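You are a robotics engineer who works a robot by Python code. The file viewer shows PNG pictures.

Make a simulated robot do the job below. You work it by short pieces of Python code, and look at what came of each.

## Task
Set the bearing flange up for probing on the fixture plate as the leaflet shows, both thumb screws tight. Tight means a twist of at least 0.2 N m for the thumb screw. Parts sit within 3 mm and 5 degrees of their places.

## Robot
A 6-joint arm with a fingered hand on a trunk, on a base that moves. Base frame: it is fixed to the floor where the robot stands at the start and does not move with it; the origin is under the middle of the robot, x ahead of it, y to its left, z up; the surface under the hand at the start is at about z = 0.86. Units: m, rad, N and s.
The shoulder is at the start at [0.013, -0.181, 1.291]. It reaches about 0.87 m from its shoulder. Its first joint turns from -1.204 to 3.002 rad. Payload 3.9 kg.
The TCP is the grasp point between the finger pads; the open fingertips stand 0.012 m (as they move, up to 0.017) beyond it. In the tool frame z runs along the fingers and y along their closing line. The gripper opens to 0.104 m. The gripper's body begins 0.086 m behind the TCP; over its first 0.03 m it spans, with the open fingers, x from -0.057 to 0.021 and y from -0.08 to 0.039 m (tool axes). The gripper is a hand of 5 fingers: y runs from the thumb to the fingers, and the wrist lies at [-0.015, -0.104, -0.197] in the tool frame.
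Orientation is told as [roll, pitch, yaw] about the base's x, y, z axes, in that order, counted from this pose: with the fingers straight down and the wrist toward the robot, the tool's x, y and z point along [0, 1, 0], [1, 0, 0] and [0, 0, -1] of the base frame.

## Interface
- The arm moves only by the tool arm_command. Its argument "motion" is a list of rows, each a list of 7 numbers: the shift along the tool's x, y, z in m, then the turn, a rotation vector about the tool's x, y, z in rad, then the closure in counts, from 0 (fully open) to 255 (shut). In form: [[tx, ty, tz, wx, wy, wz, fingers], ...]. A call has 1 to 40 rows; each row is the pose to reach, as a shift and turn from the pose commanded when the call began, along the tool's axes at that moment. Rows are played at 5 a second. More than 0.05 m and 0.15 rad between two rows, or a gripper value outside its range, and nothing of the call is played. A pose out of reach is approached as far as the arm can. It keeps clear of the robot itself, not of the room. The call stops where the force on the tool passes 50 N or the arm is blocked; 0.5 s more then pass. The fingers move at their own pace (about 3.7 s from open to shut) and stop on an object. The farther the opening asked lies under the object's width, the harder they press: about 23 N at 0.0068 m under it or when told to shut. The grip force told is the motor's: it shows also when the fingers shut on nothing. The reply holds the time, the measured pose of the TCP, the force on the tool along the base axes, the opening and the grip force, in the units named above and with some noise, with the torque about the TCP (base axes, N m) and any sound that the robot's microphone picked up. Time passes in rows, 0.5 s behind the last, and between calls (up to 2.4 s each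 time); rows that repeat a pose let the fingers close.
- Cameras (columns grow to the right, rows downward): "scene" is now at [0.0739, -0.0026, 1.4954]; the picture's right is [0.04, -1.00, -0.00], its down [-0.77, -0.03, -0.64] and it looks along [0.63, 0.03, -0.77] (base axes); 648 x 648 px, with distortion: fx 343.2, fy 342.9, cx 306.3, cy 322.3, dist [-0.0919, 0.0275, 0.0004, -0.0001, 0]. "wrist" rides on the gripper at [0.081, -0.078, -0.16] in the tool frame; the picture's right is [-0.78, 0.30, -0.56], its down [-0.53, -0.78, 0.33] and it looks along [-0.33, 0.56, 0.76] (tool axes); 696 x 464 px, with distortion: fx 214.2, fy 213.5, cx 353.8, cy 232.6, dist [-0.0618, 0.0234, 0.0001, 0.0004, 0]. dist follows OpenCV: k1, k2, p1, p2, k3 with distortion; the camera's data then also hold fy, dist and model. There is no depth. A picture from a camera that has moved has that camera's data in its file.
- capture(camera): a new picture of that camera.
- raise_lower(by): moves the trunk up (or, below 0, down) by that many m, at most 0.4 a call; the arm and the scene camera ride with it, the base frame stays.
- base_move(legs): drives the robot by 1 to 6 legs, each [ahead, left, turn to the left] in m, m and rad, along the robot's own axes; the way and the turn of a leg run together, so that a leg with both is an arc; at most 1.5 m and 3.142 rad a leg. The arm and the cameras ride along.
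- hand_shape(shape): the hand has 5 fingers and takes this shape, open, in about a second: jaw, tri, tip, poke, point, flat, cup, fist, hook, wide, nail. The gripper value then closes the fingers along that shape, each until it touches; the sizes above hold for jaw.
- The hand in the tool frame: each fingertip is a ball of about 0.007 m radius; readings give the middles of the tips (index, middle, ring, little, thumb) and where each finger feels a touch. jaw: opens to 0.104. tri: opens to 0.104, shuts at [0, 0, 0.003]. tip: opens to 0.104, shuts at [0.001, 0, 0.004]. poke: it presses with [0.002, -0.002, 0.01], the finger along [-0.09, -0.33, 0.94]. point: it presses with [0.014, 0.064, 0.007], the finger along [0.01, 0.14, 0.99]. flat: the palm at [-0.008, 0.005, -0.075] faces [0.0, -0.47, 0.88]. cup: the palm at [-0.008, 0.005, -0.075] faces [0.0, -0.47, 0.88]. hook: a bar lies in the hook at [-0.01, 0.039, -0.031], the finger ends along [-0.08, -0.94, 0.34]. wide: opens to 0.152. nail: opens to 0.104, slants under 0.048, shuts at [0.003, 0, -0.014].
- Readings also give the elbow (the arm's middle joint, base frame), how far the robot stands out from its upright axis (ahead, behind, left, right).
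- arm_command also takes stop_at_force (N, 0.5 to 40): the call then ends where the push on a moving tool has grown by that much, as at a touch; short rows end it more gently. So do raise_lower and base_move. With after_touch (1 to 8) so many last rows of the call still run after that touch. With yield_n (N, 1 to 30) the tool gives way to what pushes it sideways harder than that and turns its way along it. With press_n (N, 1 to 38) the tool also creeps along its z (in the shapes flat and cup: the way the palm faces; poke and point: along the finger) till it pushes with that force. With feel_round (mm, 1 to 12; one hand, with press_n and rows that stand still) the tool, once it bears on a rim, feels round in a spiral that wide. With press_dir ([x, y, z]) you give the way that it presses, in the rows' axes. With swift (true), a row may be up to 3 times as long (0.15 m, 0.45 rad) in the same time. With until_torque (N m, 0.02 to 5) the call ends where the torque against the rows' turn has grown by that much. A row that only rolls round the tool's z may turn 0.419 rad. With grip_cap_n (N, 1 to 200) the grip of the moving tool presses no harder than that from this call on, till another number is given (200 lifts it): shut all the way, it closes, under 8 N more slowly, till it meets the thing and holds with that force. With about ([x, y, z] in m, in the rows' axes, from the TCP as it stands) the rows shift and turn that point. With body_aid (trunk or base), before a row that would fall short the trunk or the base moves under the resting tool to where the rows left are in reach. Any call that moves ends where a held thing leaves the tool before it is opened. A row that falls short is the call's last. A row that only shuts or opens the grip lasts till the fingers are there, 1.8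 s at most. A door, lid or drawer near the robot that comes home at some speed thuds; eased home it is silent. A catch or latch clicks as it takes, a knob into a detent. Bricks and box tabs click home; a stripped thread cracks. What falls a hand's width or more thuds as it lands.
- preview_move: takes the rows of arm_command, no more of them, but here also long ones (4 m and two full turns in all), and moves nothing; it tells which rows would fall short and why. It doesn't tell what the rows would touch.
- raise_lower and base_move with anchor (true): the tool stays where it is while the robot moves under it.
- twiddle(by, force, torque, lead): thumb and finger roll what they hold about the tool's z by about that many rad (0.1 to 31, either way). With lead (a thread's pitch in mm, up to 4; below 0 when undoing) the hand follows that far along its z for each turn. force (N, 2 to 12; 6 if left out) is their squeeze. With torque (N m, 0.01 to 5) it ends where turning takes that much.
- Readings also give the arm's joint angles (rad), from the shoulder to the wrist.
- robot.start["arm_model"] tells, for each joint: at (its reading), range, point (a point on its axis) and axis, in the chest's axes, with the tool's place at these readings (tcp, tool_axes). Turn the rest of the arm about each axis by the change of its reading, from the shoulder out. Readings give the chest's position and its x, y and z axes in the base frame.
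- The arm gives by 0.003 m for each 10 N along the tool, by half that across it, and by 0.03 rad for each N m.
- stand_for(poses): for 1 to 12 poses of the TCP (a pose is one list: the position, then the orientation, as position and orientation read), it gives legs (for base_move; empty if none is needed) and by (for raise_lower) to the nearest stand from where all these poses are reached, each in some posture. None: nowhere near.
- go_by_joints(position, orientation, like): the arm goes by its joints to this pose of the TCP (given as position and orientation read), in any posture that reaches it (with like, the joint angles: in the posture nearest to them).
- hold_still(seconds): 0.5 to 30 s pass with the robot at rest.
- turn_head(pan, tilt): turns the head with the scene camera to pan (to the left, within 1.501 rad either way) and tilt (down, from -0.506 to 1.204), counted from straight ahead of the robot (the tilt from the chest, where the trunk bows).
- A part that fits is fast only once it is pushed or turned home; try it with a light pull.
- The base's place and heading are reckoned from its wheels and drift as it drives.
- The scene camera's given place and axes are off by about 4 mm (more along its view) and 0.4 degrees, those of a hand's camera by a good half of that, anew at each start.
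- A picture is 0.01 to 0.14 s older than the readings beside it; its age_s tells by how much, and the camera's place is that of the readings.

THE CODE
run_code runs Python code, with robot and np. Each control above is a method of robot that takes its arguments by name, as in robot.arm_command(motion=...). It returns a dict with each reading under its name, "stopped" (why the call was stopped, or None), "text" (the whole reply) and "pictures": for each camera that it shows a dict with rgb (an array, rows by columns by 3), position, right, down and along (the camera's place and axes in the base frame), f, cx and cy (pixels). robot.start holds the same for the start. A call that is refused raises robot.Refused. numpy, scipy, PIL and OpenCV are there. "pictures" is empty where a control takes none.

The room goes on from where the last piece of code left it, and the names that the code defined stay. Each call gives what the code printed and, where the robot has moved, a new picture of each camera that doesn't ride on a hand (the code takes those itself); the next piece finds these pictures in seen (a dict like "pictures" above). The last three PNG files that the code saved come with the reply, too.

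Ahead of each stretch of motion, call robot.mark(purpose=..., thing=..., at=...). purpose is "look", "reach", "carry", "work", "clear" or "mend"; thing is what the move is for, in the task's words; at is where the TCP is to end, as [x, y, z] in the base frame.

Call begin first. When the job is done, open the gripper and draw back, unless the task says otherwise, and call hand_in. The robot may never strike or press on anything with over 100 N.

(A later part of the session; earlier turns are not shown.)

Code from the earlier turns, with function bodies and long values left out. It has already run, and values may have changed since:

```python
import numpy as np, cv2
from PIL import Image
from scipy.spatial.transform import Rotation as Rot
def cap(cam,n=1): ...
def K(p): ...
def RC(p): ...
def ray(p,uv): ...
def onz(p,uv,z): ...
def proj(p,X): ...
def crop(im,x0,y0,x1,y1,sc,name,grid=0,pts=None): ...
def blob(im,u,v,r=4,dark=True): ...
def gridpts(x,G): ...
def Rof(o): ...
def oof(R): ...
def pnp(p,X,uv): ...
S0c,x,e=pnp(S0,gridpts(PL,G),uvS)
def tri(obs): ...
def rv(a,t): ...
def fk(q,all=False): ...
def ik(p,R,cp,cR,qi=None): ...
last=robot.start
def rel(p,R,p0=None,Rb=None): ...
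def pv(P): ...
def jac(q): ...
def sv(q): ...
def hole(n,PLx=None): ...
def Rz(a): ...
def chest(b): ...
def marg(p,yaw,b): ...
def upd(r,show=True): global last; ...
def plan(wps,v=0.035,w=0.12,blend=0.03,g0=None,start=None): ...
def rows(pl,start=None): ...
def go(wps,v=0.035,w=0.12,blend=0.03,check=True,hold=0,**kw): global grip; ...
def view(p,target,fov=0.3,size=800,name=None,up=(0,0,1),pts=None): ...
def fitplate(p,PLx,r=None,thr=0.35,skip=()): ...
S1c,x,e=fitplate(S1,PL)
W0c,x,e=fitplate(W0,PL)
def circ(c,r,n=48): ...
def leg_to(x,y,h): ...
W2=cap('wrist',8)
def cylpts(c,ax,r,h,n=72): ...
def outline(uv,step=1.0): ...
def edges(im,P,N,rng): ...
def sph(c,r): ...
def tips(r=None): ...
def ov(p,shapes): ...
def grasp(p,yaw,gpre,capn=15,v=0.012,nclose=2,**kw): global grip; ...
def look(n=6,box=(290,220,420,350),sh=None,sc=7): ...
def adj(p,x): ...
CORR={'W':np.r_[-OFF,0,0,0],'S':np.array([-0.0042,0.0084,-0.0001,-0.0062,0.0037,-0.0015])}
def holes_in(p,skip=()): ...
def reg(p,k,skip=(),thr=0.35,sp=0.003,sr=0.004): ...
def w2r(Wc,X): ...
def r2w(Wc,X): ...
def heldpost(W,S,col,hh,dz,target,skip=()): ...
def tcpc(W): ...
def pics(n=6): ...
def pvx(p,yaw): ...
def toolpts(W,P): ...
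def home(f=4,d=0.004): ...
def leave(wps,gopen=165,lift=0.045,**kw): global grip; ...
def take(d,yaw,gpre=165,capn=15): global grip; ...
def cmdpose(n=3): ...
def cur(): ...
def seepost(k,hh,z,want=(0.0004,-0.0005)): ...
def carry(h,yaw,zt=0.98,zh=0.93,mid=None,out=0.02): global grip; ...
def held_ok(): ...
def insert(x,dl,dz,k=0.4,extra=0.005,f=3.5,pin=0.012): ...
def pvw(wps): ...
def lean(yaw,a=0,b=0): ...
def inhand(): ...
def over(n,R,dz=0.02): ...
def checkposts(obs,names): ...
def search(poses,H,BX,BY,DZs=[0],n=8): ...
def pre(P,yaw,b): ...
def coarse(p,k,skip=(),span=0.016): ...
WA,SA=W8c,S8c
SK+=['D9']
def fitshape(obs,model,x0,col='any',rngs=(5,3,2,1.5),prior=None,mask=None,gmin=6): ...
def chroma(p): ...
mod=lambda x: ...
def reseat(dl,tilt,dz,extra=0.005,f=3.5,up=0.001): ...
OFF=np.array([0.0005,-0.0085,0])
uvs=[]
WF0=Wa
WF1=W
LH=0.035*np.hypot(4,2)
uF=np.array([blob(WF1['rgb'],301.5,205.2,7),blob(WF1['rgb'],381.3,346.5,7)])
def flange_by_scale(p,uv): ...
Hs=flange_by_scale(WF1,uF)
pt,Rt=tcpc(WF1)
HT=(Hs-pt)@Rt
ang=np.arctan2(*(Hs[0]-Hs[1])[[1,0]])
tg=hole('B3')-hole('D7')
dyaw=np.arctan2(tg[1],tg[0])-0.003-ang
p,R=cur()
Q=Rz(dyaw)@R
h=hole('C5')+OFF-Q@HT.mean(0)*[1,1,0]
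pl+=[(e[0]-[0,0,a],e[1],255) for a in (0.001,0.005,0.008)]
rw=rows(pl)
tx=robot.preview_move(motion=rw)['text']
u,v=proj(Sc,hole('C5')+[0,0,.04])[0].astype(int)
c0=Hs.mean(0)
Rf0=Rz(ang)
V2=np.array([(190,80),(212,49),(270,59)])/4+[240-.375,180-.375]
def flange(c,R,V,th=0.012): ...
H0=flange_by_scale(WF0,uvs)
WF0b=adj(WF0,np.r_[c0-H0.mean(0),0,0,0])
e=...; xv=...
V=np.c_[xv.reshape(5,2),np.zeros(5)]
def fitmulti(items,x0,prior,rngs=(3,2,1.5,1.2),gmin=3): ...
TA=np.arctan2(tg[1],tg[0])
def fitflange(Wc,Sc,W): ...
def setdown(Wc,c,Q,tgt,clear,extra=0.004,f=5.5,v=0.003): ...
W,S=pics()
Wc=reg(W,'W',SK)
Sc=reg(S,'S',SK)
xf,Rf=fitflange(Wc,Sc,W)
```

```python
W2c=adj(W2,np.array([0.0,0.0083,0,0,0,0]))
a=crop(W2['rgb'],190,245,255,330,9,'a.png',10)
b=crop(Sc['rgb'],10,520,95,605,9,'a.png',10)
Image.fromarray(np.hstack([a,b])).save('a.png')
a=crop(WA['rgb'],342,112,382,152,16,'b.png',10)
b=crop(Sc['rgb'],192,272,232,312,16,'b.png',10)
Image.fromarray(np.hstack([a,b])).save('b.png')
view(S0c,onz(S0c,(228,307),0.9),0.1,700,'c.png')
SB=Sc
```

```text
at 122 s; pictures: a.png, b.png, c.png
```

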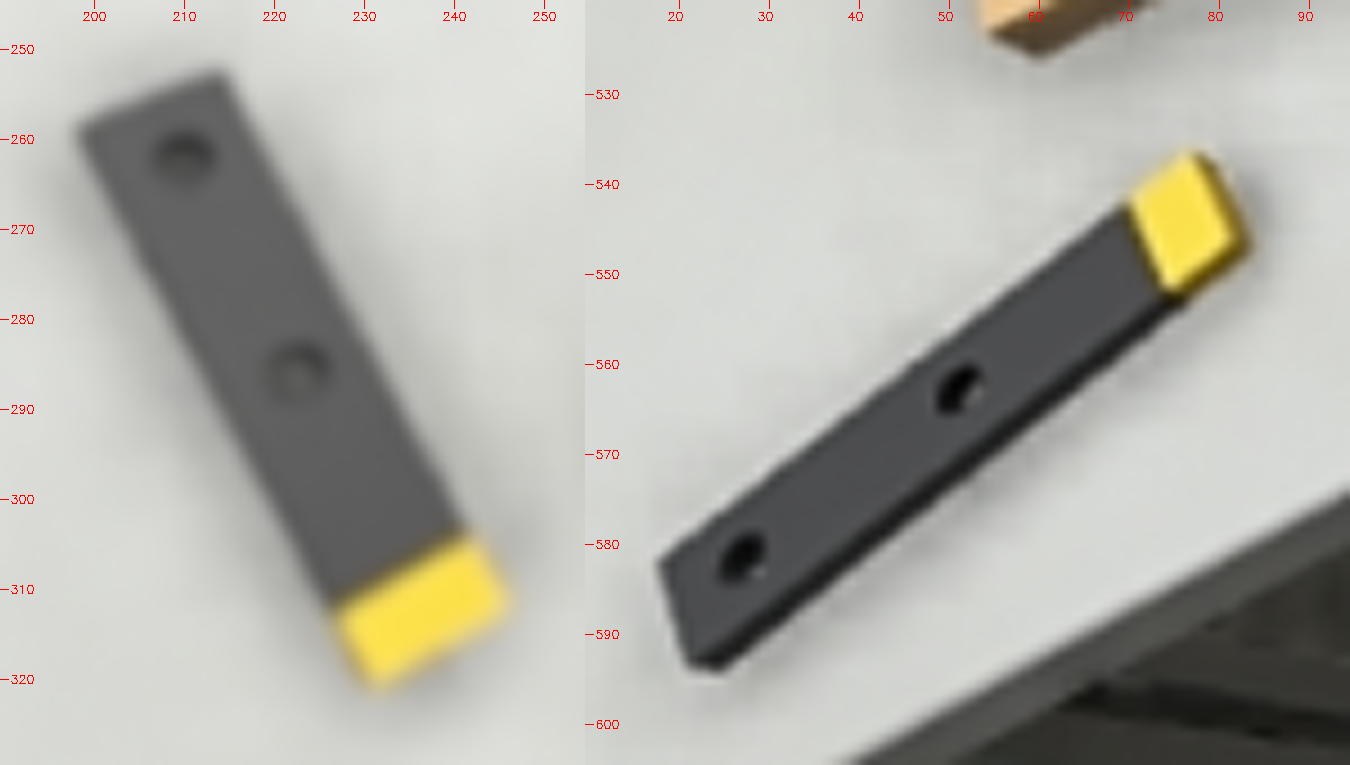

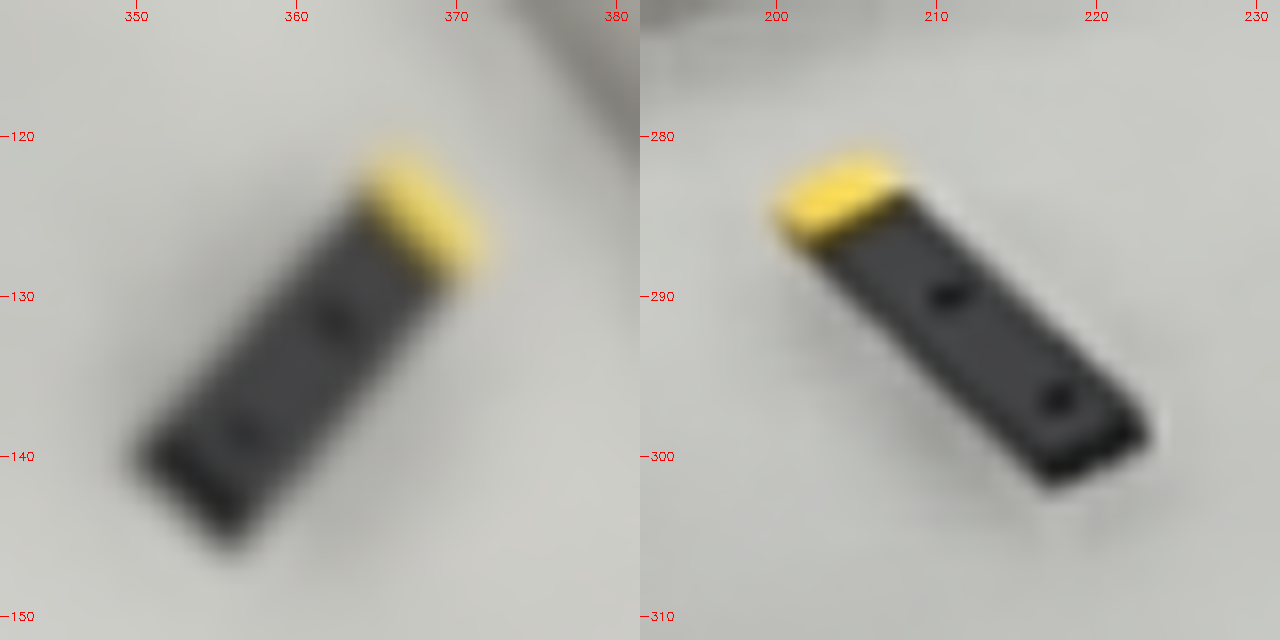

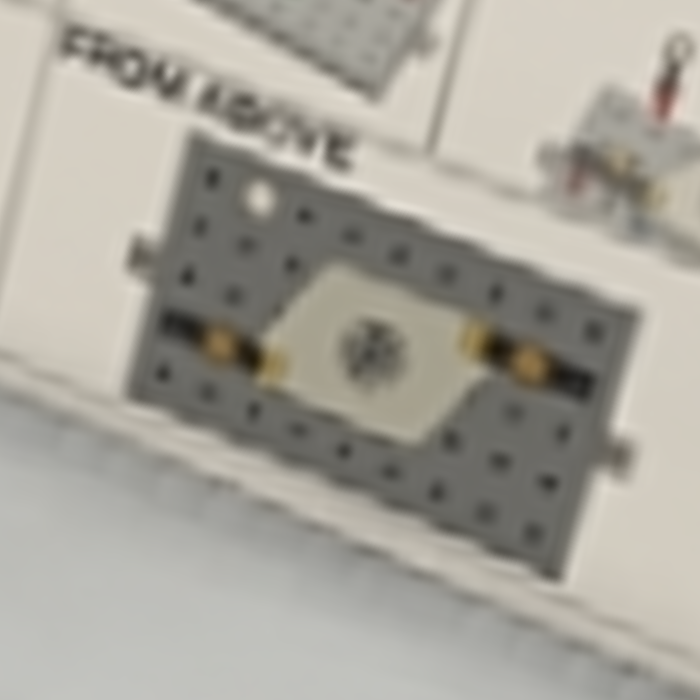

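```python
h1=tri([(S0c,(87.7,418.6)),(SB,(27.0,581.4)),(W2c,(210,262.3))]); h2=tri([(S0c,(104.9,417.2)),(SB,(51.2,562.8)),(W2c,(222.7,286))]); print(h1,h2,np.linalg.norm(h1[0]-h2[0]))
ZT=0.8603
def box(c,R,x0,x1,w,z0,z1): return np.array([[a,b,cc] for a in (x0,x1) for b in (-w/2,w/2) for cc in (z0,z1)])@R.T+c
aL=np.arctan2(*(h2[0]-h1[0])[[1,0]])
m=lambda x:box(np.r_[x[0],x[1],ZT],Rz(x[2]),-x[3],x[4],x[5],0,x[6])
hm=lambda s:(lambda x:circ(np.r_[x[0],x[1],ZT+x[6]]+Rz(x[2])@[s,0,0],.0038,24))
x,e,D=fitmulti([(q,mm,1,None) for q in (S0c,S1c,SB,W2c) for mm in (m,hm(0),hm(-.035))],[*h2[0][:2],aL,.044,.042,.02,.008],[.005,.005,.1,.005,.005,.005,.003]); print(x,e); CL=x
a=crop(W2['rgb'],190,245,255,330,7,'a.png',10,ov(W2c,[m(x),hm(0)(x),hm(-.035)(x)]))
b=crop(SB['rgb'],10,520,95,605,7,'a.png',10,ov(SB,[m(x),hm(0)(x),hm(-.035)(x)]))
Image.fromarray(np.hstack([a,b])).save('a.png')
g1=tri([(S0c,(344.4,275.4)),(SB,(217.6,296.4)),(WA,(356.8,138.6)),(W0c,(220.3,81.2))]); g2=tri([(S0c,(342,266.7)),(SB,(210.7,289.9)),(WA,(362.3,131.5)),(W0c,(229.5,73.2))]); print(g1,g2)
aF=np.arctan2(*(g2[0]-g1[0])[[1,0]])
x,e,D=fitmulti([(q,m,1,None) for q in (S0c,S1c,SB,WA,W0c)],[*g2[0][:2],aF,*CL[3:]],[.005,.005,.1,1e-4,1e-4,1e-4,1e-4]); print(aF,x,e); CF=x
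yL=CL[2]+np.pi/2; yF=CF[2]-np.pi/2; print(yL,yF)
pL=np.r_[CL[:2],0.872]; b2=hole('B2')+[0,0,.055]
search([[[(pL,yL),(pL+[0,0,.08],yL)]],[[(b2,-0.086),(b2+[0,0,.03],-0.086)]]],[-0.2,0,0.2,0.4],[-0.24,-0.2,-0.16,-0.12],[0.5,0.55,0.6,0.65,0.7,0.75])
```

```text
(array([0.3221, 0.4408, 0.8675]), [array([-0.1,  0.1]), array([ 0.2, -0.4]), array([-0.2, -0.2])]) (array([0.3279, 0.4063, 0.8673]), [array([ 0.1, -0.1]), array([ 0.1, -0.2]), array([-0.5, -0.1])]) 0.034991269257805886
[ 0.3275  0.4063 -1.4211  0.0457  0.0452  0.0202  0.0072] 0.24369896776772748
(array([ 0.7518, -0.0788,  0.8685]), [array([-0.1,  0.2]), array([0.1, 0.2]), array([ 0.2, -0.1]), array([ 0.2, -0.3])]) (array([ 0.7881, -0.0736,  0.8677]), [array([-0.1,  0. ]), array([0.1, 0.4]), array([0.5, 0.1]), array([ 0. , -0.3])])
0.14376772027410273 [ 0.786  -0.0744  0.1543  0.0457  0.0452  0.0202  0.0072] 0.15948746316638562
0.14968270209651302 -1.4165222002811046
(np.float64(0.84), array([-0.24,  0.55,  0.2 ,  0.  ]), array([1.24, 0.84]), [np.float64(0.15), -0.09])
(np.float64(0.71), array([-0.12,  0.65,  0.  ,  0.  ]), array([0.71, 0.79]), [np.float64(0.15), -0.09])
(np.float64(0.71), array([-0.2 ,  0.55,  0.2 ,  0.  ]), array([0.93, 0.71]), [np.float64(0.15), -0.09])
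(np.float64(0.53), array([-0.2,  0.6,  0.2,  0. ]), array([1.37, 0.53]), [np.float64(0.15), -0.09])
(np.float64(0.45), array([-0.2,  0.6,  0. ,  0. ]), array([0.45, 0.6 ]), [np.float64(0.15), -0.09])
(np.float64(0.45), array([-0.16,  0.65,  0.  ,  0.  ]), array([1.4 , 0.45]), [np.float64(0.15), -0.09])
(np.float64(0.31), array([-0.24,  0.5 ,  0.2 ,  0.  ]), array([0.31, 1.19]), [np.float64(0.15), -0.09])
(np.float64(0.28), array([-0.24,  0.6 ,  0.2 ,  0.  ]), array([1.93, 0.28]), [np.float64(0.15), -0.09])
at 122 s; pictures: a.png
```

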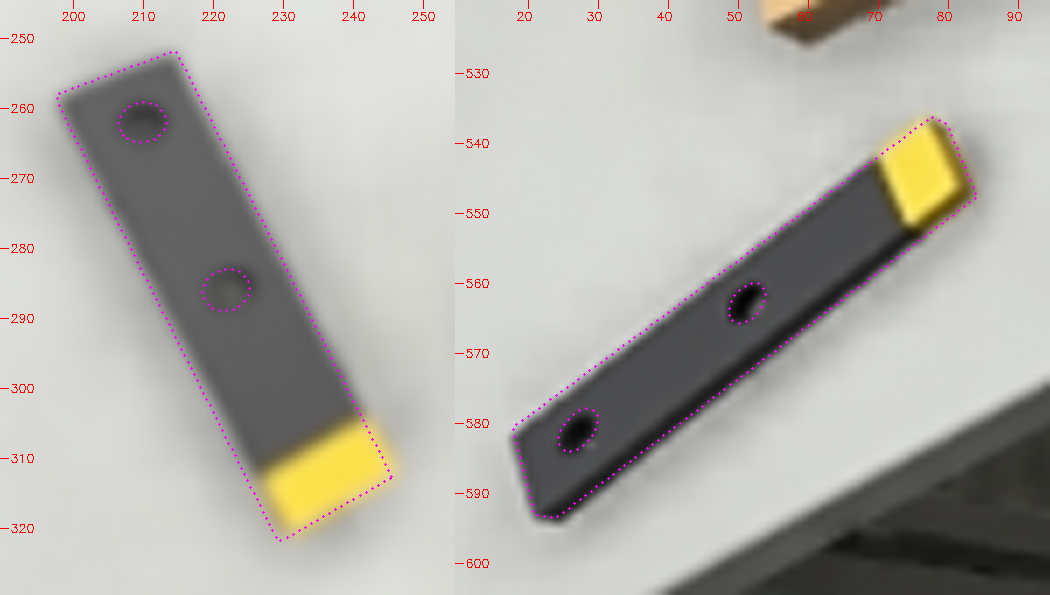

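```python
B3s=np.array([-0.14,0.628,0.0]); cl=np.r_[CL[:2],0]+[0,-0.012,0]
robot.mark(purpose='reach',thing='clamp',at=[cl[0],cl[1],0.871])
P,yw=pre([cl[0],cl[1],0.99],yL,B3s); print(P,yw)
leave([(P,yw,150)],gopen=110,lift=0.045,blend=0.015)
upd(robot.base_move(legs=[leg_to(*B3s)]))
W,S=pics(); SKF=SK+['B4','B5','C3','C4','C5','C6','C7','D5','D6']
coarse(S,'S',SKF+['E5','E6','E7','E8']); Sc=reg(S,'S',SKF)
crop(W['rgb'],200,180,460,464,3,'w.png',20,ov(W,[box(np.r_[cl[:2],ZT],Rz(CL[2]),-.045,.045,.02,0,.008)]))
```

```text
[ 0.4516 -0.0693  0.99  ] 0.14768270209651302
time: 125.5 | position: [0.4517, -0.0689, 0.9904] | orientation: [0.002, 0.004, 0.144] | wrist_force: [0.2, 0.3, -0.3] | moment: [0.04, -0.01, -0.02] | grip_width: 0.0434 | grip_force: 0.0 | fingertips: [[0.0089, 0.0288, 0.0043], [-0.0092, 0.0278, 0.0042], [-0.025, -0.007, -0.0549], [-0.0368, -0.0077, -0.0619], [0.0007, -0.0289, 0.0028]] | joint angles: [0.298, 0.093, 0.0, 2.135, 0.175, -1.777, -0.049] | joints allow a turn about the tool's z of: [0.524, -1.222] | robot x, y, heading: [-0.0154, 0.1653, -0.002] | chest position: [-0.0408, 0.1599, 1.2909]
time: 129.2 | position: [0.3257, 0.3744, 0.9908] | orientation: [-0.004, 0.002, 0.137] | wrist_force: [0.0, 0.5, -0.5] | moment: [-0.03, -0.06, 0.0] | grip_width: 0.0434 | grip_force: 0.1 | fingertips: [[0.0089, 0.0288, 0.0043], [-0.0092, 0.0278, 0.0042], [-0.025, -0.007, -0.0549], [-0.0368, -0.0077, -0.0619], [0.0007, -0.0289, 0.0028]] | joint angles: [0.3, 0.091, 0.0, 2.135, 0.173, -1.778, -0.051] | robot x, y, heading: [-0.1348, 0.6121, -0.008] | chest position: [-0.1632, 0.608, 1.2908]
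 reg S 10 [-0.0056  0.0087  0.0009 -0.0042  0.0025  0.0051] 0.141
at 129 s; pictures: scene, w.png
```

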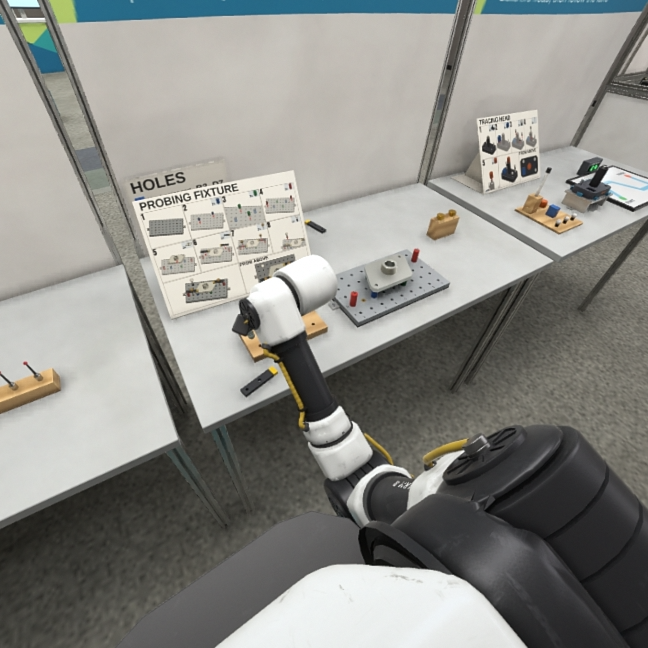

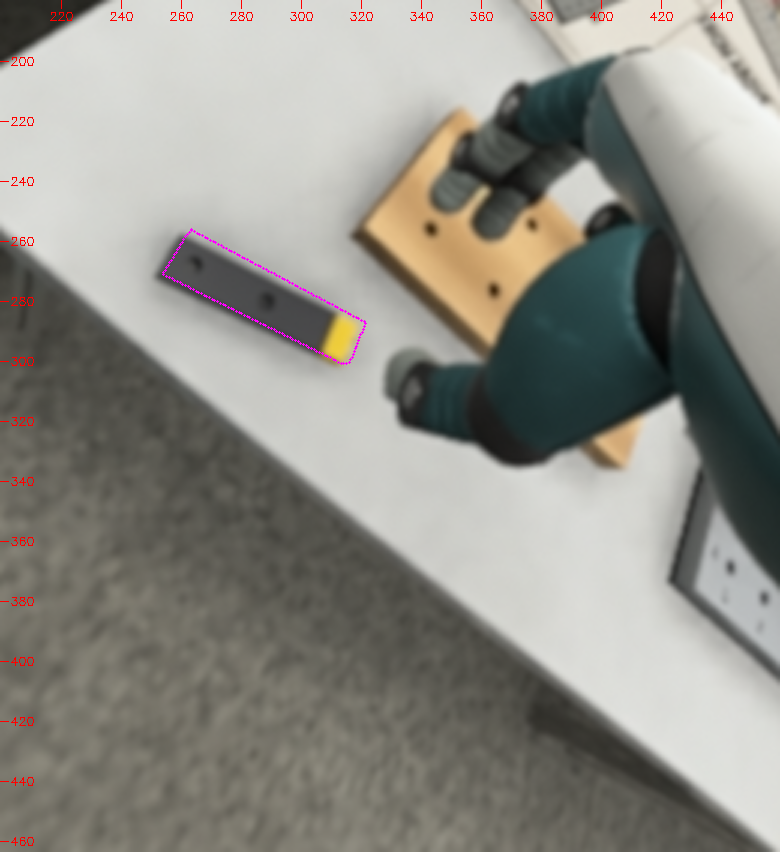

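```python
def seeclamp(x0,rngs=(6,4,3,2,1.5)):
    W,S=pics(); p,R=cur(); pa=(tcpc(W)[0]+last['position'])*0.4+0.2*p; W=adj(W,np.r_[pa-tcpc(W)[0],0,0,0])
    m=lambda x:box(np.r_[x[0],x[1],ZT-0.001],Rz(x[2]),-.045,.045,.02,0,.008)
    x,e,D=fitmulti([(W,m,1,None)],x0,[.01,.01,.05],rngs=rngs); print('clamp',x,round(e,2),'lag',pa-p)
    crop(W['rgb'],240,200,420,350,5,'w.png',20,ov(W,[m(x)])); return x,W
xc,Wa=seeclamp([cl[0]-.002,cl[1]+.003,CL[2]])
yaw=xc[2]+np.pi/2; g=np.r_[xc[:2],0]-Rof([0,0,yaw])@[0,-0.001,0]
print(pvw([(g+[0,0,.87],yaw)]))
go([(g+[0,0,0.94],yaw,160),(g+[0,0,0.884],yaw,160)],v=0.018,blend=0.02)
xc,Wa=seeclamp(xc,(3,2,1.5))
```

```text
clamp [ 0.3248  0.396  -1.4261] 0.27 lag [-0.0004  0.0006  0.0006]
ok
time: 131.9 | position: [0.3251, 0.3951, 0.8838] | orientation: [0.001, 0.004, 0.146] | wrist_force: [-0.5, -1.1, 0.0] | moment: [0.02, 0.03, -0.02] | grip_width: 0.0396 | grip_force: 0.0 | fingertips: [[0.0094, 0.0265, 0.004], [-0.0086, 0.0265, 0.0046], [-0.025, -0.007, -0.0549], [-0.036, -0.0083, -0.0613], [0.0003, -0.0277, 0.0031]] | joint angles: [0.133, -0.01, 0.0, 1.962, 0.082, -1.447, -0.14] | joints allow a turn about the tool's z of: [0.0, -1.571] | robot x, y, heading: [-0.1348, 0.612, -0.008] | chest position: [-0.1633, 0.6075, 1.2908]
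clamp [ 0.3248  0.3953 -1.4255] 0.33 lag [-0.0001 -0.0008  0.    ]
at 132 s; pictures: scene, w.png
```

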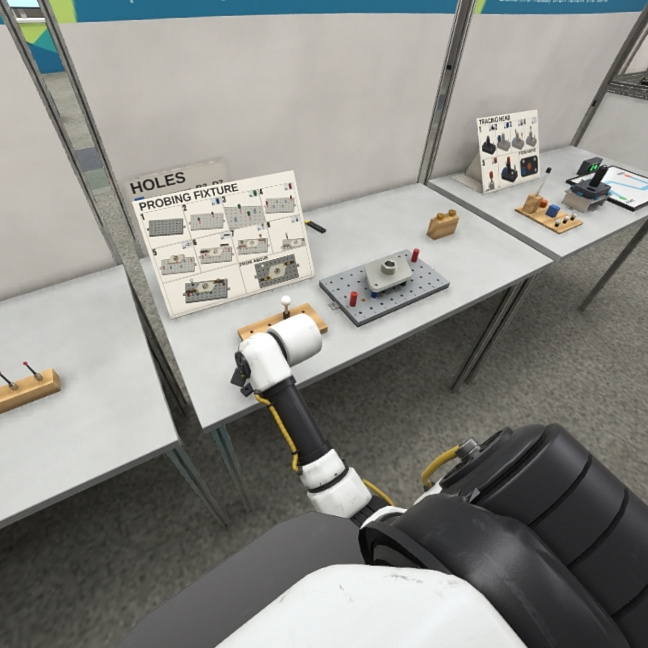

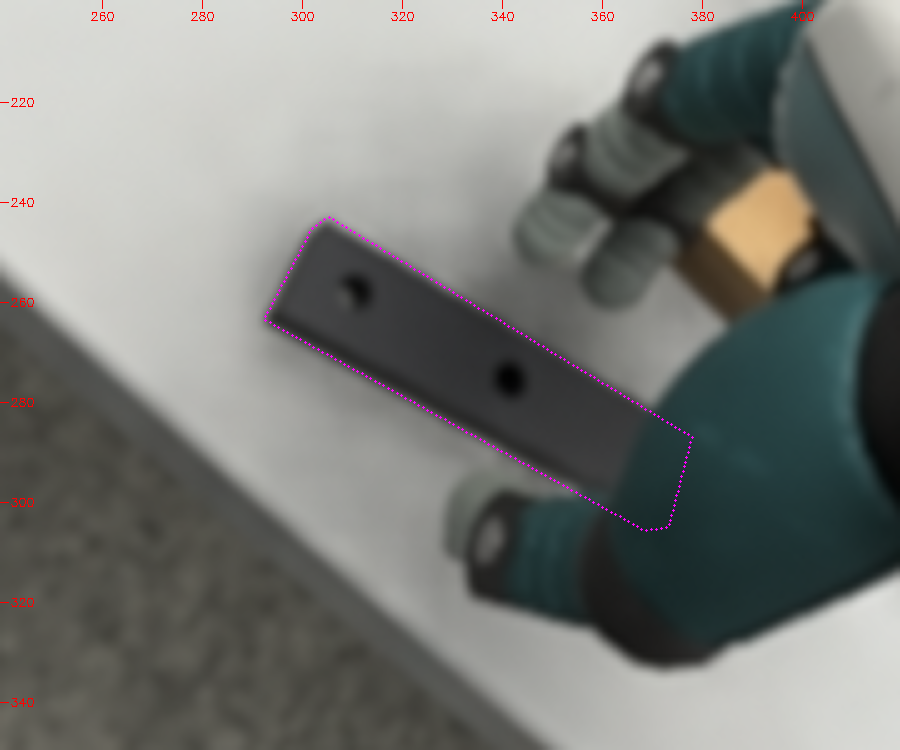

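```python
p,R=cur()
go([(p+[0,-0.0004,-0.018],R,160)],v=0.003,stop_at_force=2)
print(cur()[0])
upd(robot.arm_command(motion=[[0,0,0,0,0,0,255]]*2,grip_cap_n=12)); grip=255
W,S=pics(); WC1=W; crop(W['rgb'],280,210,420,340,6,'w.png',10)
```

```text
time: 134.0 | position: [0.3256, 0.3962, 0.8723] | orientation: [0.002, 0.004, 0.146] | wrist_force: [0.0, -0.4, 0.5] | moment: [0.04, -0.01, 0.01] | grip_width: 0.0395 | grip_force: 0.1 | fingertips: [[0.009, 0.026, 0.0043], [-0.0086, 0.0265, 0.0046], [-0.025, -0.007, -0.0549], [-0.036, -0.0083, -0.0613], [0.0003, -0.0277, 0.0031]] | touch: [[0.0125, 0.0267, 0.0112], -, -, -, [0.0041, -0.031, 0.0121]] | joint angles: [0.122, -0.012, 0.0, 1.932, 0.082, -1.405, -0.143] | joints allow a turn about the tool's z of: [0.0, -1.571] | robot x, y, heading: [-0.1348, 0.612, -0.008] | chest position: [-0.1634, 0.6075, 1.2908] | stopped in row 8: the force on the tool changed by as much as was asked; the commanded pose now lies on the row's line, as far along as the tool got
[0.3259 0.396  0.8712]
time: 136.2 | position: [0.3255, 0.3963, 0.8725] | orientation: [0.001, 0.004, 0.146] | wrist_force: [-0.2, 1.1, 1.7] | mean force: [-0.38, 0.02, 1.82] | moment: [0.01, 0.03, 0.01] | grip_width: 0.0151 | grip_force: 12.6 | fingertips: [[0.0085, 0.0129, 0.0046], [-0.009, 0.0137, 0.0033], [-0.0245, -0.0084, -0.0627], [-0.0356, -0.0071, -0.0679], [0.0001, -0.0153, 0.0032]] | touch: [[0.0077, 0.0097, 0.0053], [-0.0087, 0.0087, 0.0032], -, -, [0.0015, -0.0116, 0.0038]] | joint angles: [0.122, -0.012, 0.0, 1.932, 0.08, -1.405, -0.143] | joints allow a turn about the tool's z of: [0.0, -1.571] | robot x, y, heading: [-0.1348, 0.612, -0.008] | chest position: [-0.1636, 0.6076, 1.2908]
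at 136 s; pictures: scene, w.png
```

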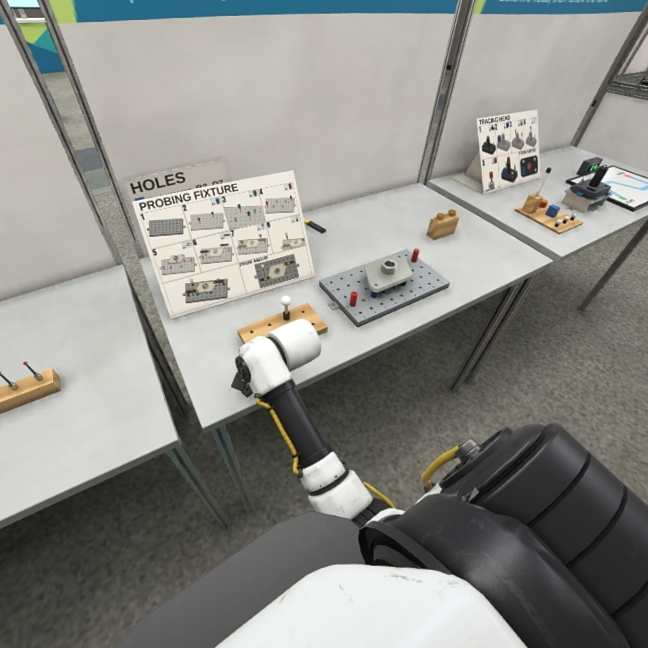

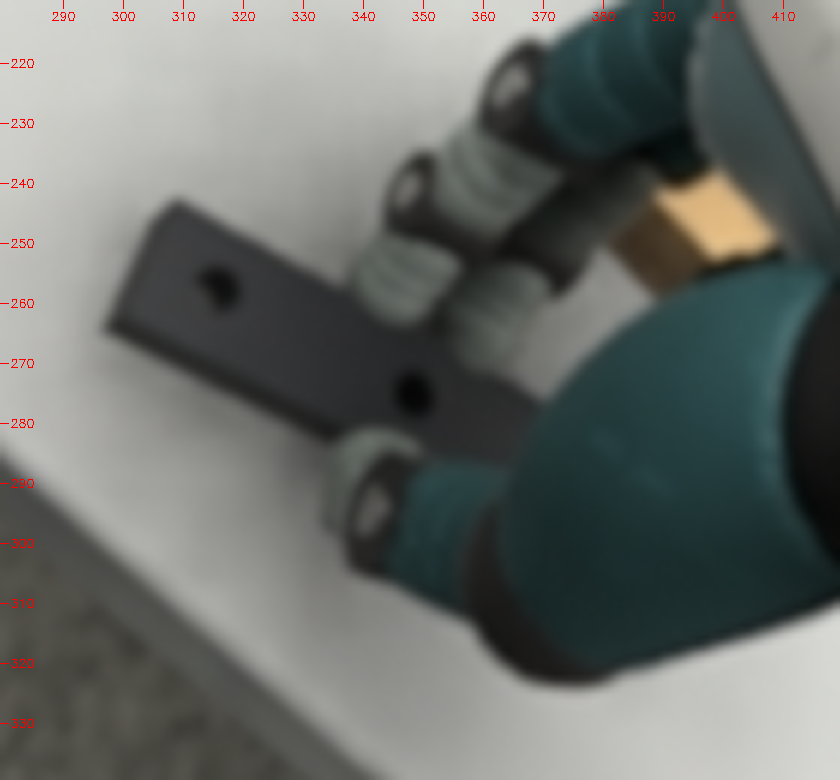

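```python
OFF=np.array([-0.001,-0.0105,0]); h=hole('B2')+OFF
robot.mark(purpose='carry',thing='clamp',at=[h[0],h[1],0.93])
p,R=cur()
upd(robot.arm_command(motion=rows([(p+[0,0,a],R,255) for a in (0.002,0.006,0.012,0.018)])))
W,S=pics(); WC2=W
def clampbox(c,R): return box(c,R,-.045,.045,.02,0,.008)
def notthumb(P,ci,co): return (ci.mean(1)<co.mean(1)-5)
RRc=lambda x:Rot.from_rotvec([x[3],x[4],0]).as_matrix()@Rz(x[5])
body=lambda x:clampbox(x[:3],RRc(x))
chole=lambda s:(lambda x:circ([s,0,.008],.0037,24)@RRc(x).T+x[:3])
out=[]
for Wq in (WC1,WC2):
    pt,Rt=tcpc(Wq)
    x,e,D=fitmulti([(Wq,body,1,lambda P,ci,co:(P[:,0]<334)),(Wq,chole(0),1,notthumb),(Wq,chole(-.035),.5,notthumb)],np.r_[pt+Rt@[0,-.001,.0125],0,0,yaw-np.pi/2],[.005,.005,.0005,.05,.05,.1])
    print(Rt.T@(x[:3]-pt),x[3:],e); out.append(crop(Wq['rgb'],290,230,390,310,7,'w.png',10,ov(Wq,[body(x),chole(0)(x),chole(-.035)(x)])))
Image.fromarray(np.hstack(out)).save('w.png')
```

```text
time: 137.5 | position: [0.3268, 0.3961, 0.8894] | orientation: [0.001, 0.004, 0.146] | wrist_force: [0.4, 0.7, -0.4] | moment: [0.02, 0.03, 0.04] | grip_width: 0.0151 | grip_force: 12.3 | fingertips: [[0.0085, 0.0129, 0.0046], [-0.009, 0.0137, 0.0033], [-0.0246, -0.0052, -0.0652], [-0.0373, -0.0063, -0.0705], [0.0001, -0.0153, 0.0032]] | touch: [[0.0094, 0.0095, 0.004], [-0.0092, 0.0094, 0.0042], -, -, [-0.0003, -0.0104, 0.0033]] | joint angles: [0.14, -0.012, 0.0, 1.97, 0.08, -1.463, -0.138] | joints allow a turn about the tool's z of: [0.0, -1.571] | robot x, y, heading: [-0.1348, 0.612, -0.008] | chest position: [-0.1633, 0.6076, 1.2908]
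[-0.0006 -0.0031  0.0124] [ 0.0107  0.0193 -1.4039] 0.46307316244522667
[-0.0008 -0.0036  0.0125] [-0.0029 -0.0061 -1.4228] 0.2782844235267703
at 138 s; pictures: scene, w.png
```

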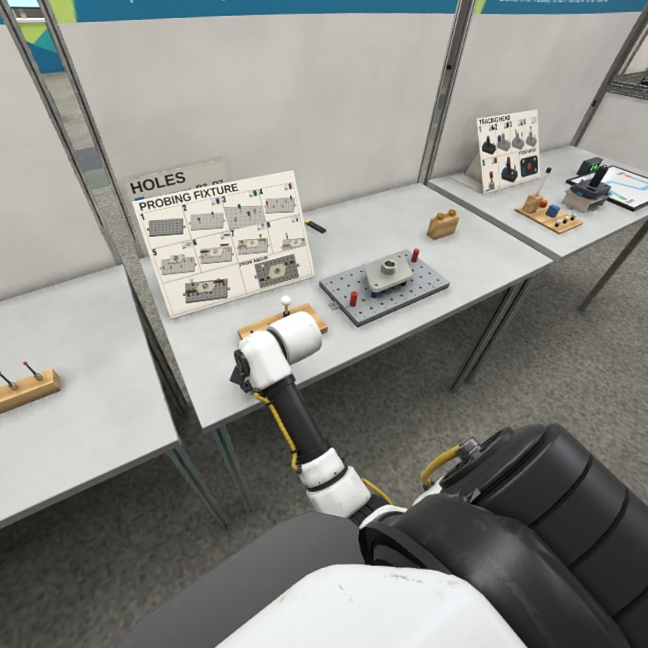

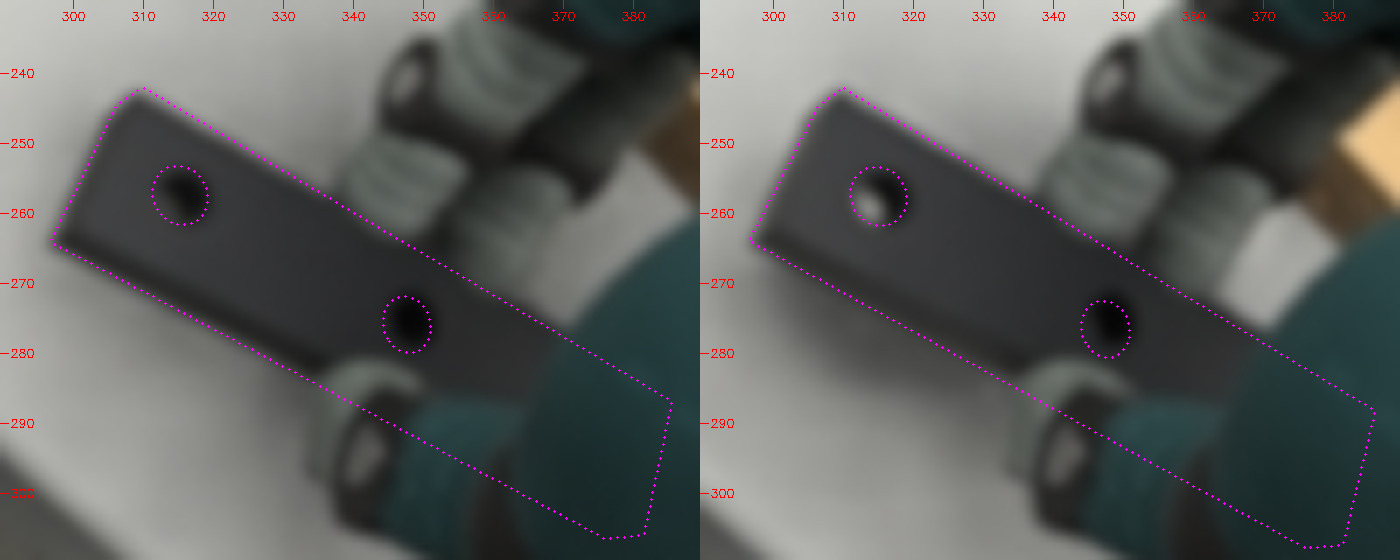

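```python
def holeedge(p,u,zt,r=.0037):
    c=onz(p,u,zt); x,e,D=fitmulti([(p,lambda x:circ([x[0],x[1],zt],x[2],24),1,lambda P,ci,co:ci.mean(1)<co.mean(1))],[c[0],c[1],r],[.002,.002,.0002],rngs=(1.5,1.2),gmin=2)
    return np.r_[x[:2],zt],x[2]
pt,Rt=tcpc(WC1)
CH=np.array([(holeedge(WC1,u,pt[2]-.0046)[0]-pt)@Rt for u in ((315.7,257.6),(348.2,275.3))]); print(CH,np.linalg.norm(CH[0]-CH[1]))
p,R=cur(); v=R@(CH[1]-CH[0]); dy=(-0.086-np.pi/2-0.005)-np.arctan2(v[1],v[0]); Q=Rz(dy)@R; g=h-Q@CH[1]
pl=plan([([p[0],p[1],0.945],R,255),([0.35,0.27,0.965],Rz(dy*.4)@R,255),([g[0],g[1],0.968],Q,255),([g[0],g[1],0.952],Q,255)],v=0.03,blend=0.02)
e=pl.pop(); pl+=[(e[0]-[0,0,a],e[1],255) for a in (0.001,0.005,0.008)]
rw=rows(pl); tx=robot.preview_move(motion=rw)['text']; assert tx.startswith('every'),tx
upd(robot.arm_command(motion=rw))
W,S=pics(); CORR['W']=np.array([0.001,0.0105,0,-.002,-.001,.005]); coarse(W,'W',SKF,0.008); Wc=reg(W,'W',SKF); Sc=reg(S,'S',SKF)
a=crop(W['rgb'],230,170,430,370,4,'w.png',20,Wc['uv'])
u,v=proj(Sc,hole('B2')+[0,0,.04])[0].astype(int); b=crop(S['rgb'],u-25,v-25,u+25,v+25,16,'w.png',10)
Image.fromarray(np.hstack([a,b])).save('w.png')
```

```text
[[ 0.0336 -0.0041  0.0046]
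 [-0.0015 -0.002   0.0046]] 0.0351467922120795
time: 142.4 | position: [0.3886, 0.0423, 0.9437] | orientation: [0.0, -0.002, -0.149] | wrist_force: [0.4, -0.1, -0.6] | moment: [0.03, -0.01, 0.03] | grip_width: 0.0143 | grip_force: 12.4 | fingertips: [[0.008, 0.0128, 0.0046], [-0.0091, 0.0133, 0.0027], [-0.0254, -0.0035, -0.0673], [-0.0365, -0.006, -0.0706], [0.001, -0.0164, 0.0044]] | touch: [[0.0074, 0.0078, 0.0042], [-0.0089, 0.0091, 0.0032], -, -, [0.0006, -0.0111, 0.003]] | joint angles: [0.494, 0.777, 0.0, 1.255, 0.749, -1.171, -0.089] | joints allow a turn about the tool's z of: [1.745, -0.698] | robot x, y, heading: [-0.1348, 0.612, -0.008] | chest position: [-0.1631, 0.606, 1.291]
 reg W 12 [ 0.0022  0.0129 -0.     -0.0045 -0.003   0.0061] 0.056
 reg S 6 [-0.0045  0.0079  0.0014 -0.0022  0.0027  0.0037] 0.106
at 142 s; pictures: scene, w.png
```

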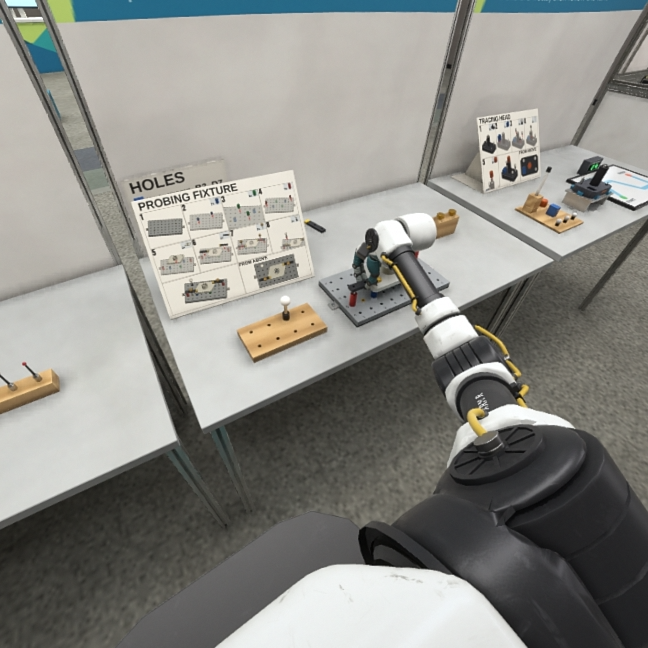

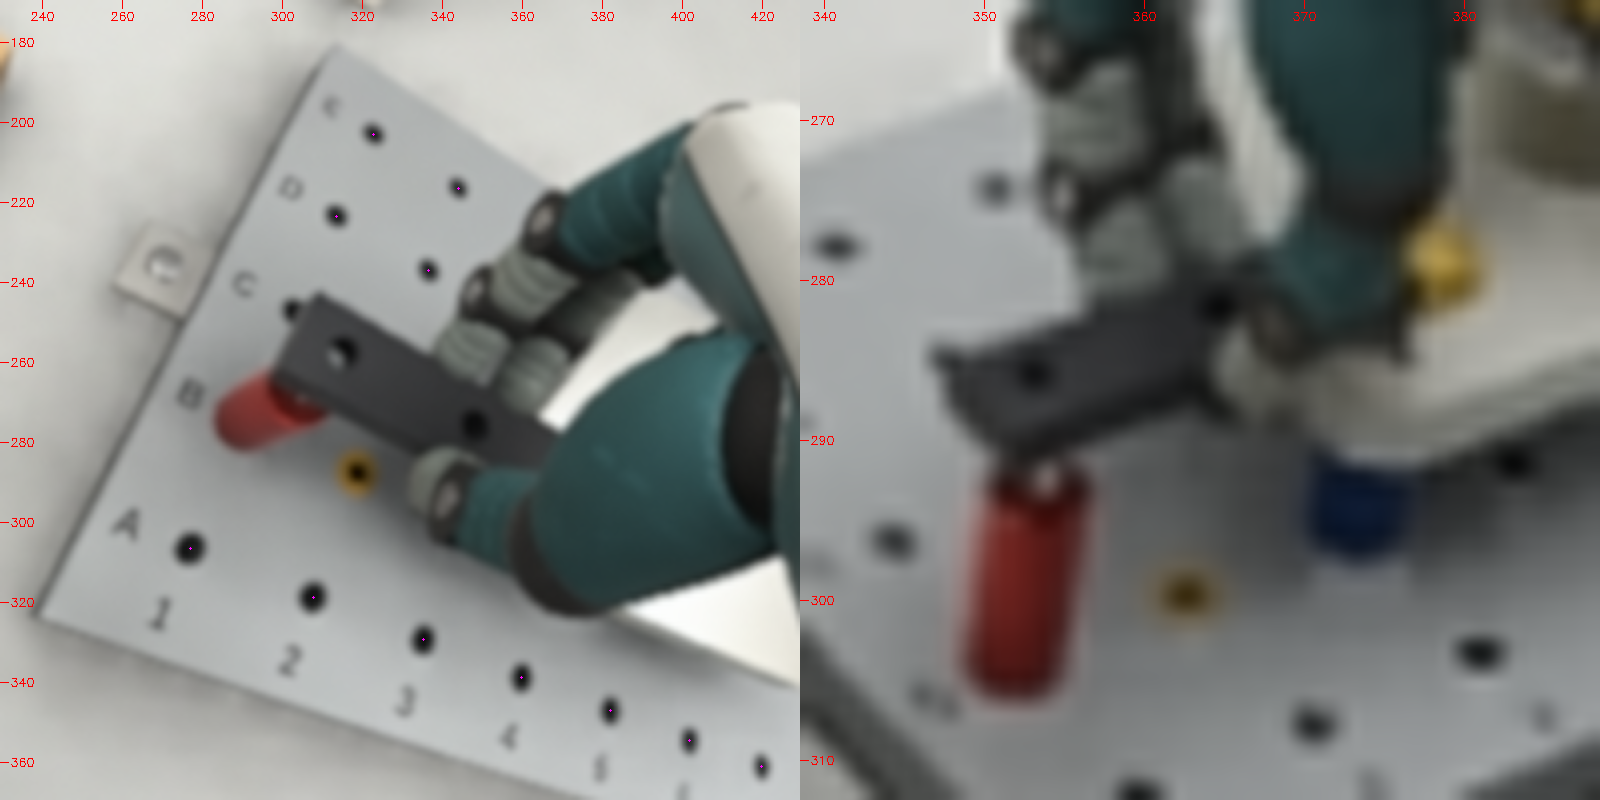

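```python
def fitclamp(Wc,Sc,heel,mid,zb=0.0126,xmax=334,extra=(),ang0=None,show=True):
    W=Wc['raw']; pt,Rt=tcpc(W); v=hole(mid)-hole(heel); ta=np.arctan2(v[1],v[0])
    c=r2w(Wc,pt+Rt@[-.001,-.0025,0])-[0,0,zb]
    bodyw=lambda x:box(x[:3],RRc(x),-.045-x[6],.045+x[6],.02+2*x[6],0,.008)
    holew=lambda s:(lambda x:circ([s,0,.008],x[7],24)@RRc(x).T+x[:3])
    br=lambda P,ci,co:(co.mean(1)>ci.mean(1)+20)&(ci.mean(1)<90)&(np.abs(ci[:,0]-ci[:,1])<10)
    dk=lambda P,ci,co:(co.mean(1)>ci.mean(1)+8)
    it=[(Wc,bodyw,1,br),(Wc,holew(0),1.5,dk),(Wc,holew(-.035),1.5,dk)]+list(extra)
    if Sc is not None: it+=[(Sc,holew(-.035),1,dk)]
    x,e,D=fitmulti(it,np.r_[c,0,0,ta if ang0 is None else ang0,0,.0034],[.005,.005,.0004,.03,.03,.1,.0005,.0003],rngs=(3,2,1.5,1.2))
    Hh=np.array([[s,0,0] for s in (-.035,0)])@RRc(x).T+x[:3]
    print('clamp',x,round(e,2),'dyaw',round(ta-x[5],4)); print('hole bottoms - aims mm',((Hh-[hole(heel),hole(mid)]-[0,0,.04])*1000).round(1))
    sh=[bodyw(x),holew(0)(x),holew(-.035)(x)]
    a=crop(W['rgb'],280,225,400,325,7,'w.png',10,ov(Wc,sh))
    if Sc is not None:
        u,v=proj(Sc,x[:3])[0].astype(int); b=crop(Sc['rgb'],u-25,v-25,u+25,v+25,14,'w.png',10,ov(Sc,sh)); Image.fromarray(np.hstack([a,b])).save('w.png')
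    return x,RRc(x),Hh,ta
xk,Rk,Hh,ta=fitclamp(Wc,Sc,'B1','B2'); print(cur()[0],tcpc(W)[0],last['position'])
checkposts([Wc],dict(B1=.04));
```

```text
clamp [ 0.39    0.0539  0.9323 -0.0174 -0.0006 -1.677   0.0001  0.0034] 0.32 dyaw 0.0202
hole bottoms - aims mm [[ 3.1  0.7 13.2]
 [ 2.4  0.7 13.8]]
[0.3888 0.0439 0.944 ] [0.3894 0.0421 0.9441] [0.3886, 0.0423, 0.9437]
B1 [0.2 0.1 0.3] 0.26
at 142 s; pictures: scene, w.png
```

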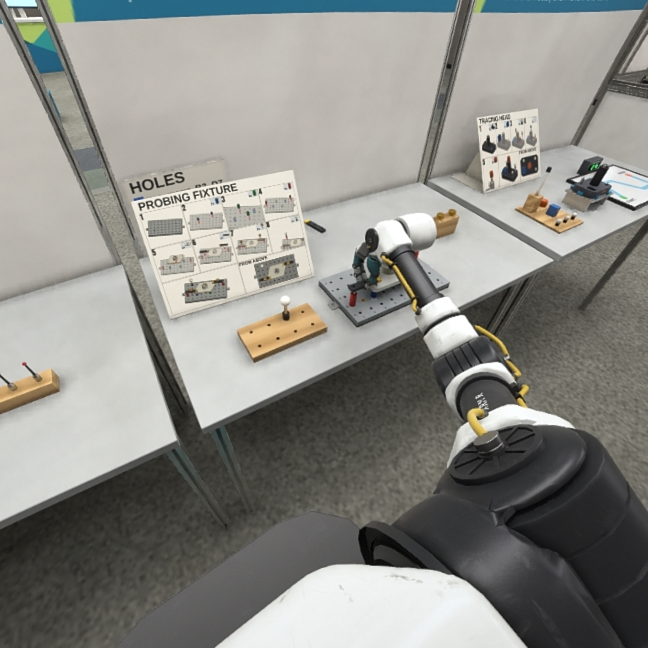

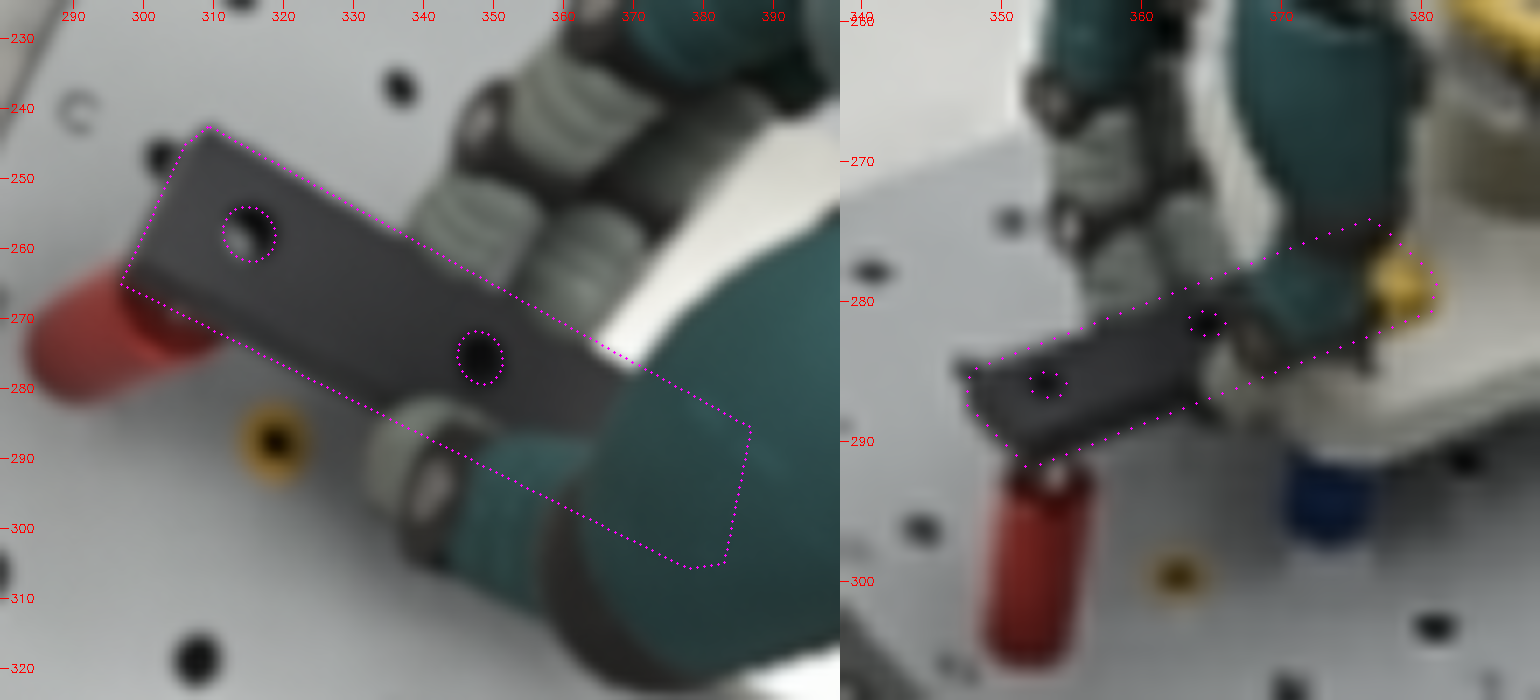

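```python
def nudge(Wc,c,Q,tgt):
    p,R=cur(); arm=w2r(Wc,c)-tcpc(Wc['raw'])[0]; dl=np.array(tgt)-c; l=arm-Q@arm+dl
    rvv=Rot.from_matrix(Q).as_rotvec()
    return upd(robot.arm_command(motion=rows([(p+l*a,Rot.from_rotvec(a*rvv).as_matrix()@R,255) for a in (0.4,0.8,1)]),stop_at_force=2.5))
nudge(Wc,Hh[0],Rz(ta-xk[5]),hole('B1')+[0,-0.0004,.0505])
W,S=pics(); Wc=reg(W,'W',SKF); Sc=reg(S,'S',SKF); xk,Rk,Hh,ta=fitclamp(Wc,Sc,'B1','B2'); print(cur()[0],tcpc(W)[0],last['position'])
```

```text
time: 143.4 | position: [0.3855, 0.0421, 0.9409] | orientation: [0.002, 0.001, -0.132] | wrist_force: [-0.3, 0.1, -0.4] | moment: [0.01, 0.0, 0.0] | grip_width: 0.0143 | grip_force: 12.1 | fingertips: [[0.008, 0.0128, 0.0046], [-0.0091, 0.0133, 0.0027], [-0.0254, -0.0035, -0.0673], [-0.0365, -0.006, -0.0706], [0.001, -0.0164, 0.0044]] | touch: [[0.008, 0.0076, 0.0041], [-0.0096, 0.0092, 0.003], -, -, [0.0008, -0.0122, 0.0027]] | joint angles: [0.487, 0.782, 0.0, 1.255, 0.768, -1.168, -0.108] | joints allow a turn about the tool's z of: [1.92, -0.698] | robot x, y, heading: [-0.1348, 0.612, -0.008] | chest position: [-0.1632, 0.6059, 1.291]
 reg W 12 [ 0.0027  0.0124 -0.0004 -0.0062 -0.0026  0.0071] 0.064
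 reg S 6 [-0.0041  0.0076  0.0022 -0.0014  0.0033  0.0035] 0.086
clamp [ 0.387   0.0539  0.9293  0.0002  0.0306 -1.6722  0.0002  0.0031] 0.35 dyaw 0.0154
hole bottoms - aims mm [[-0.1  0.7 10.7]
 [-0.6  0.8 10.8]]
[0.3864 0.0428 0.9412] [0.3865 0.0428 0.9415] [0.3855, 0.0421, 0.9409]
at 143 s; pictures: scene, w.png
```

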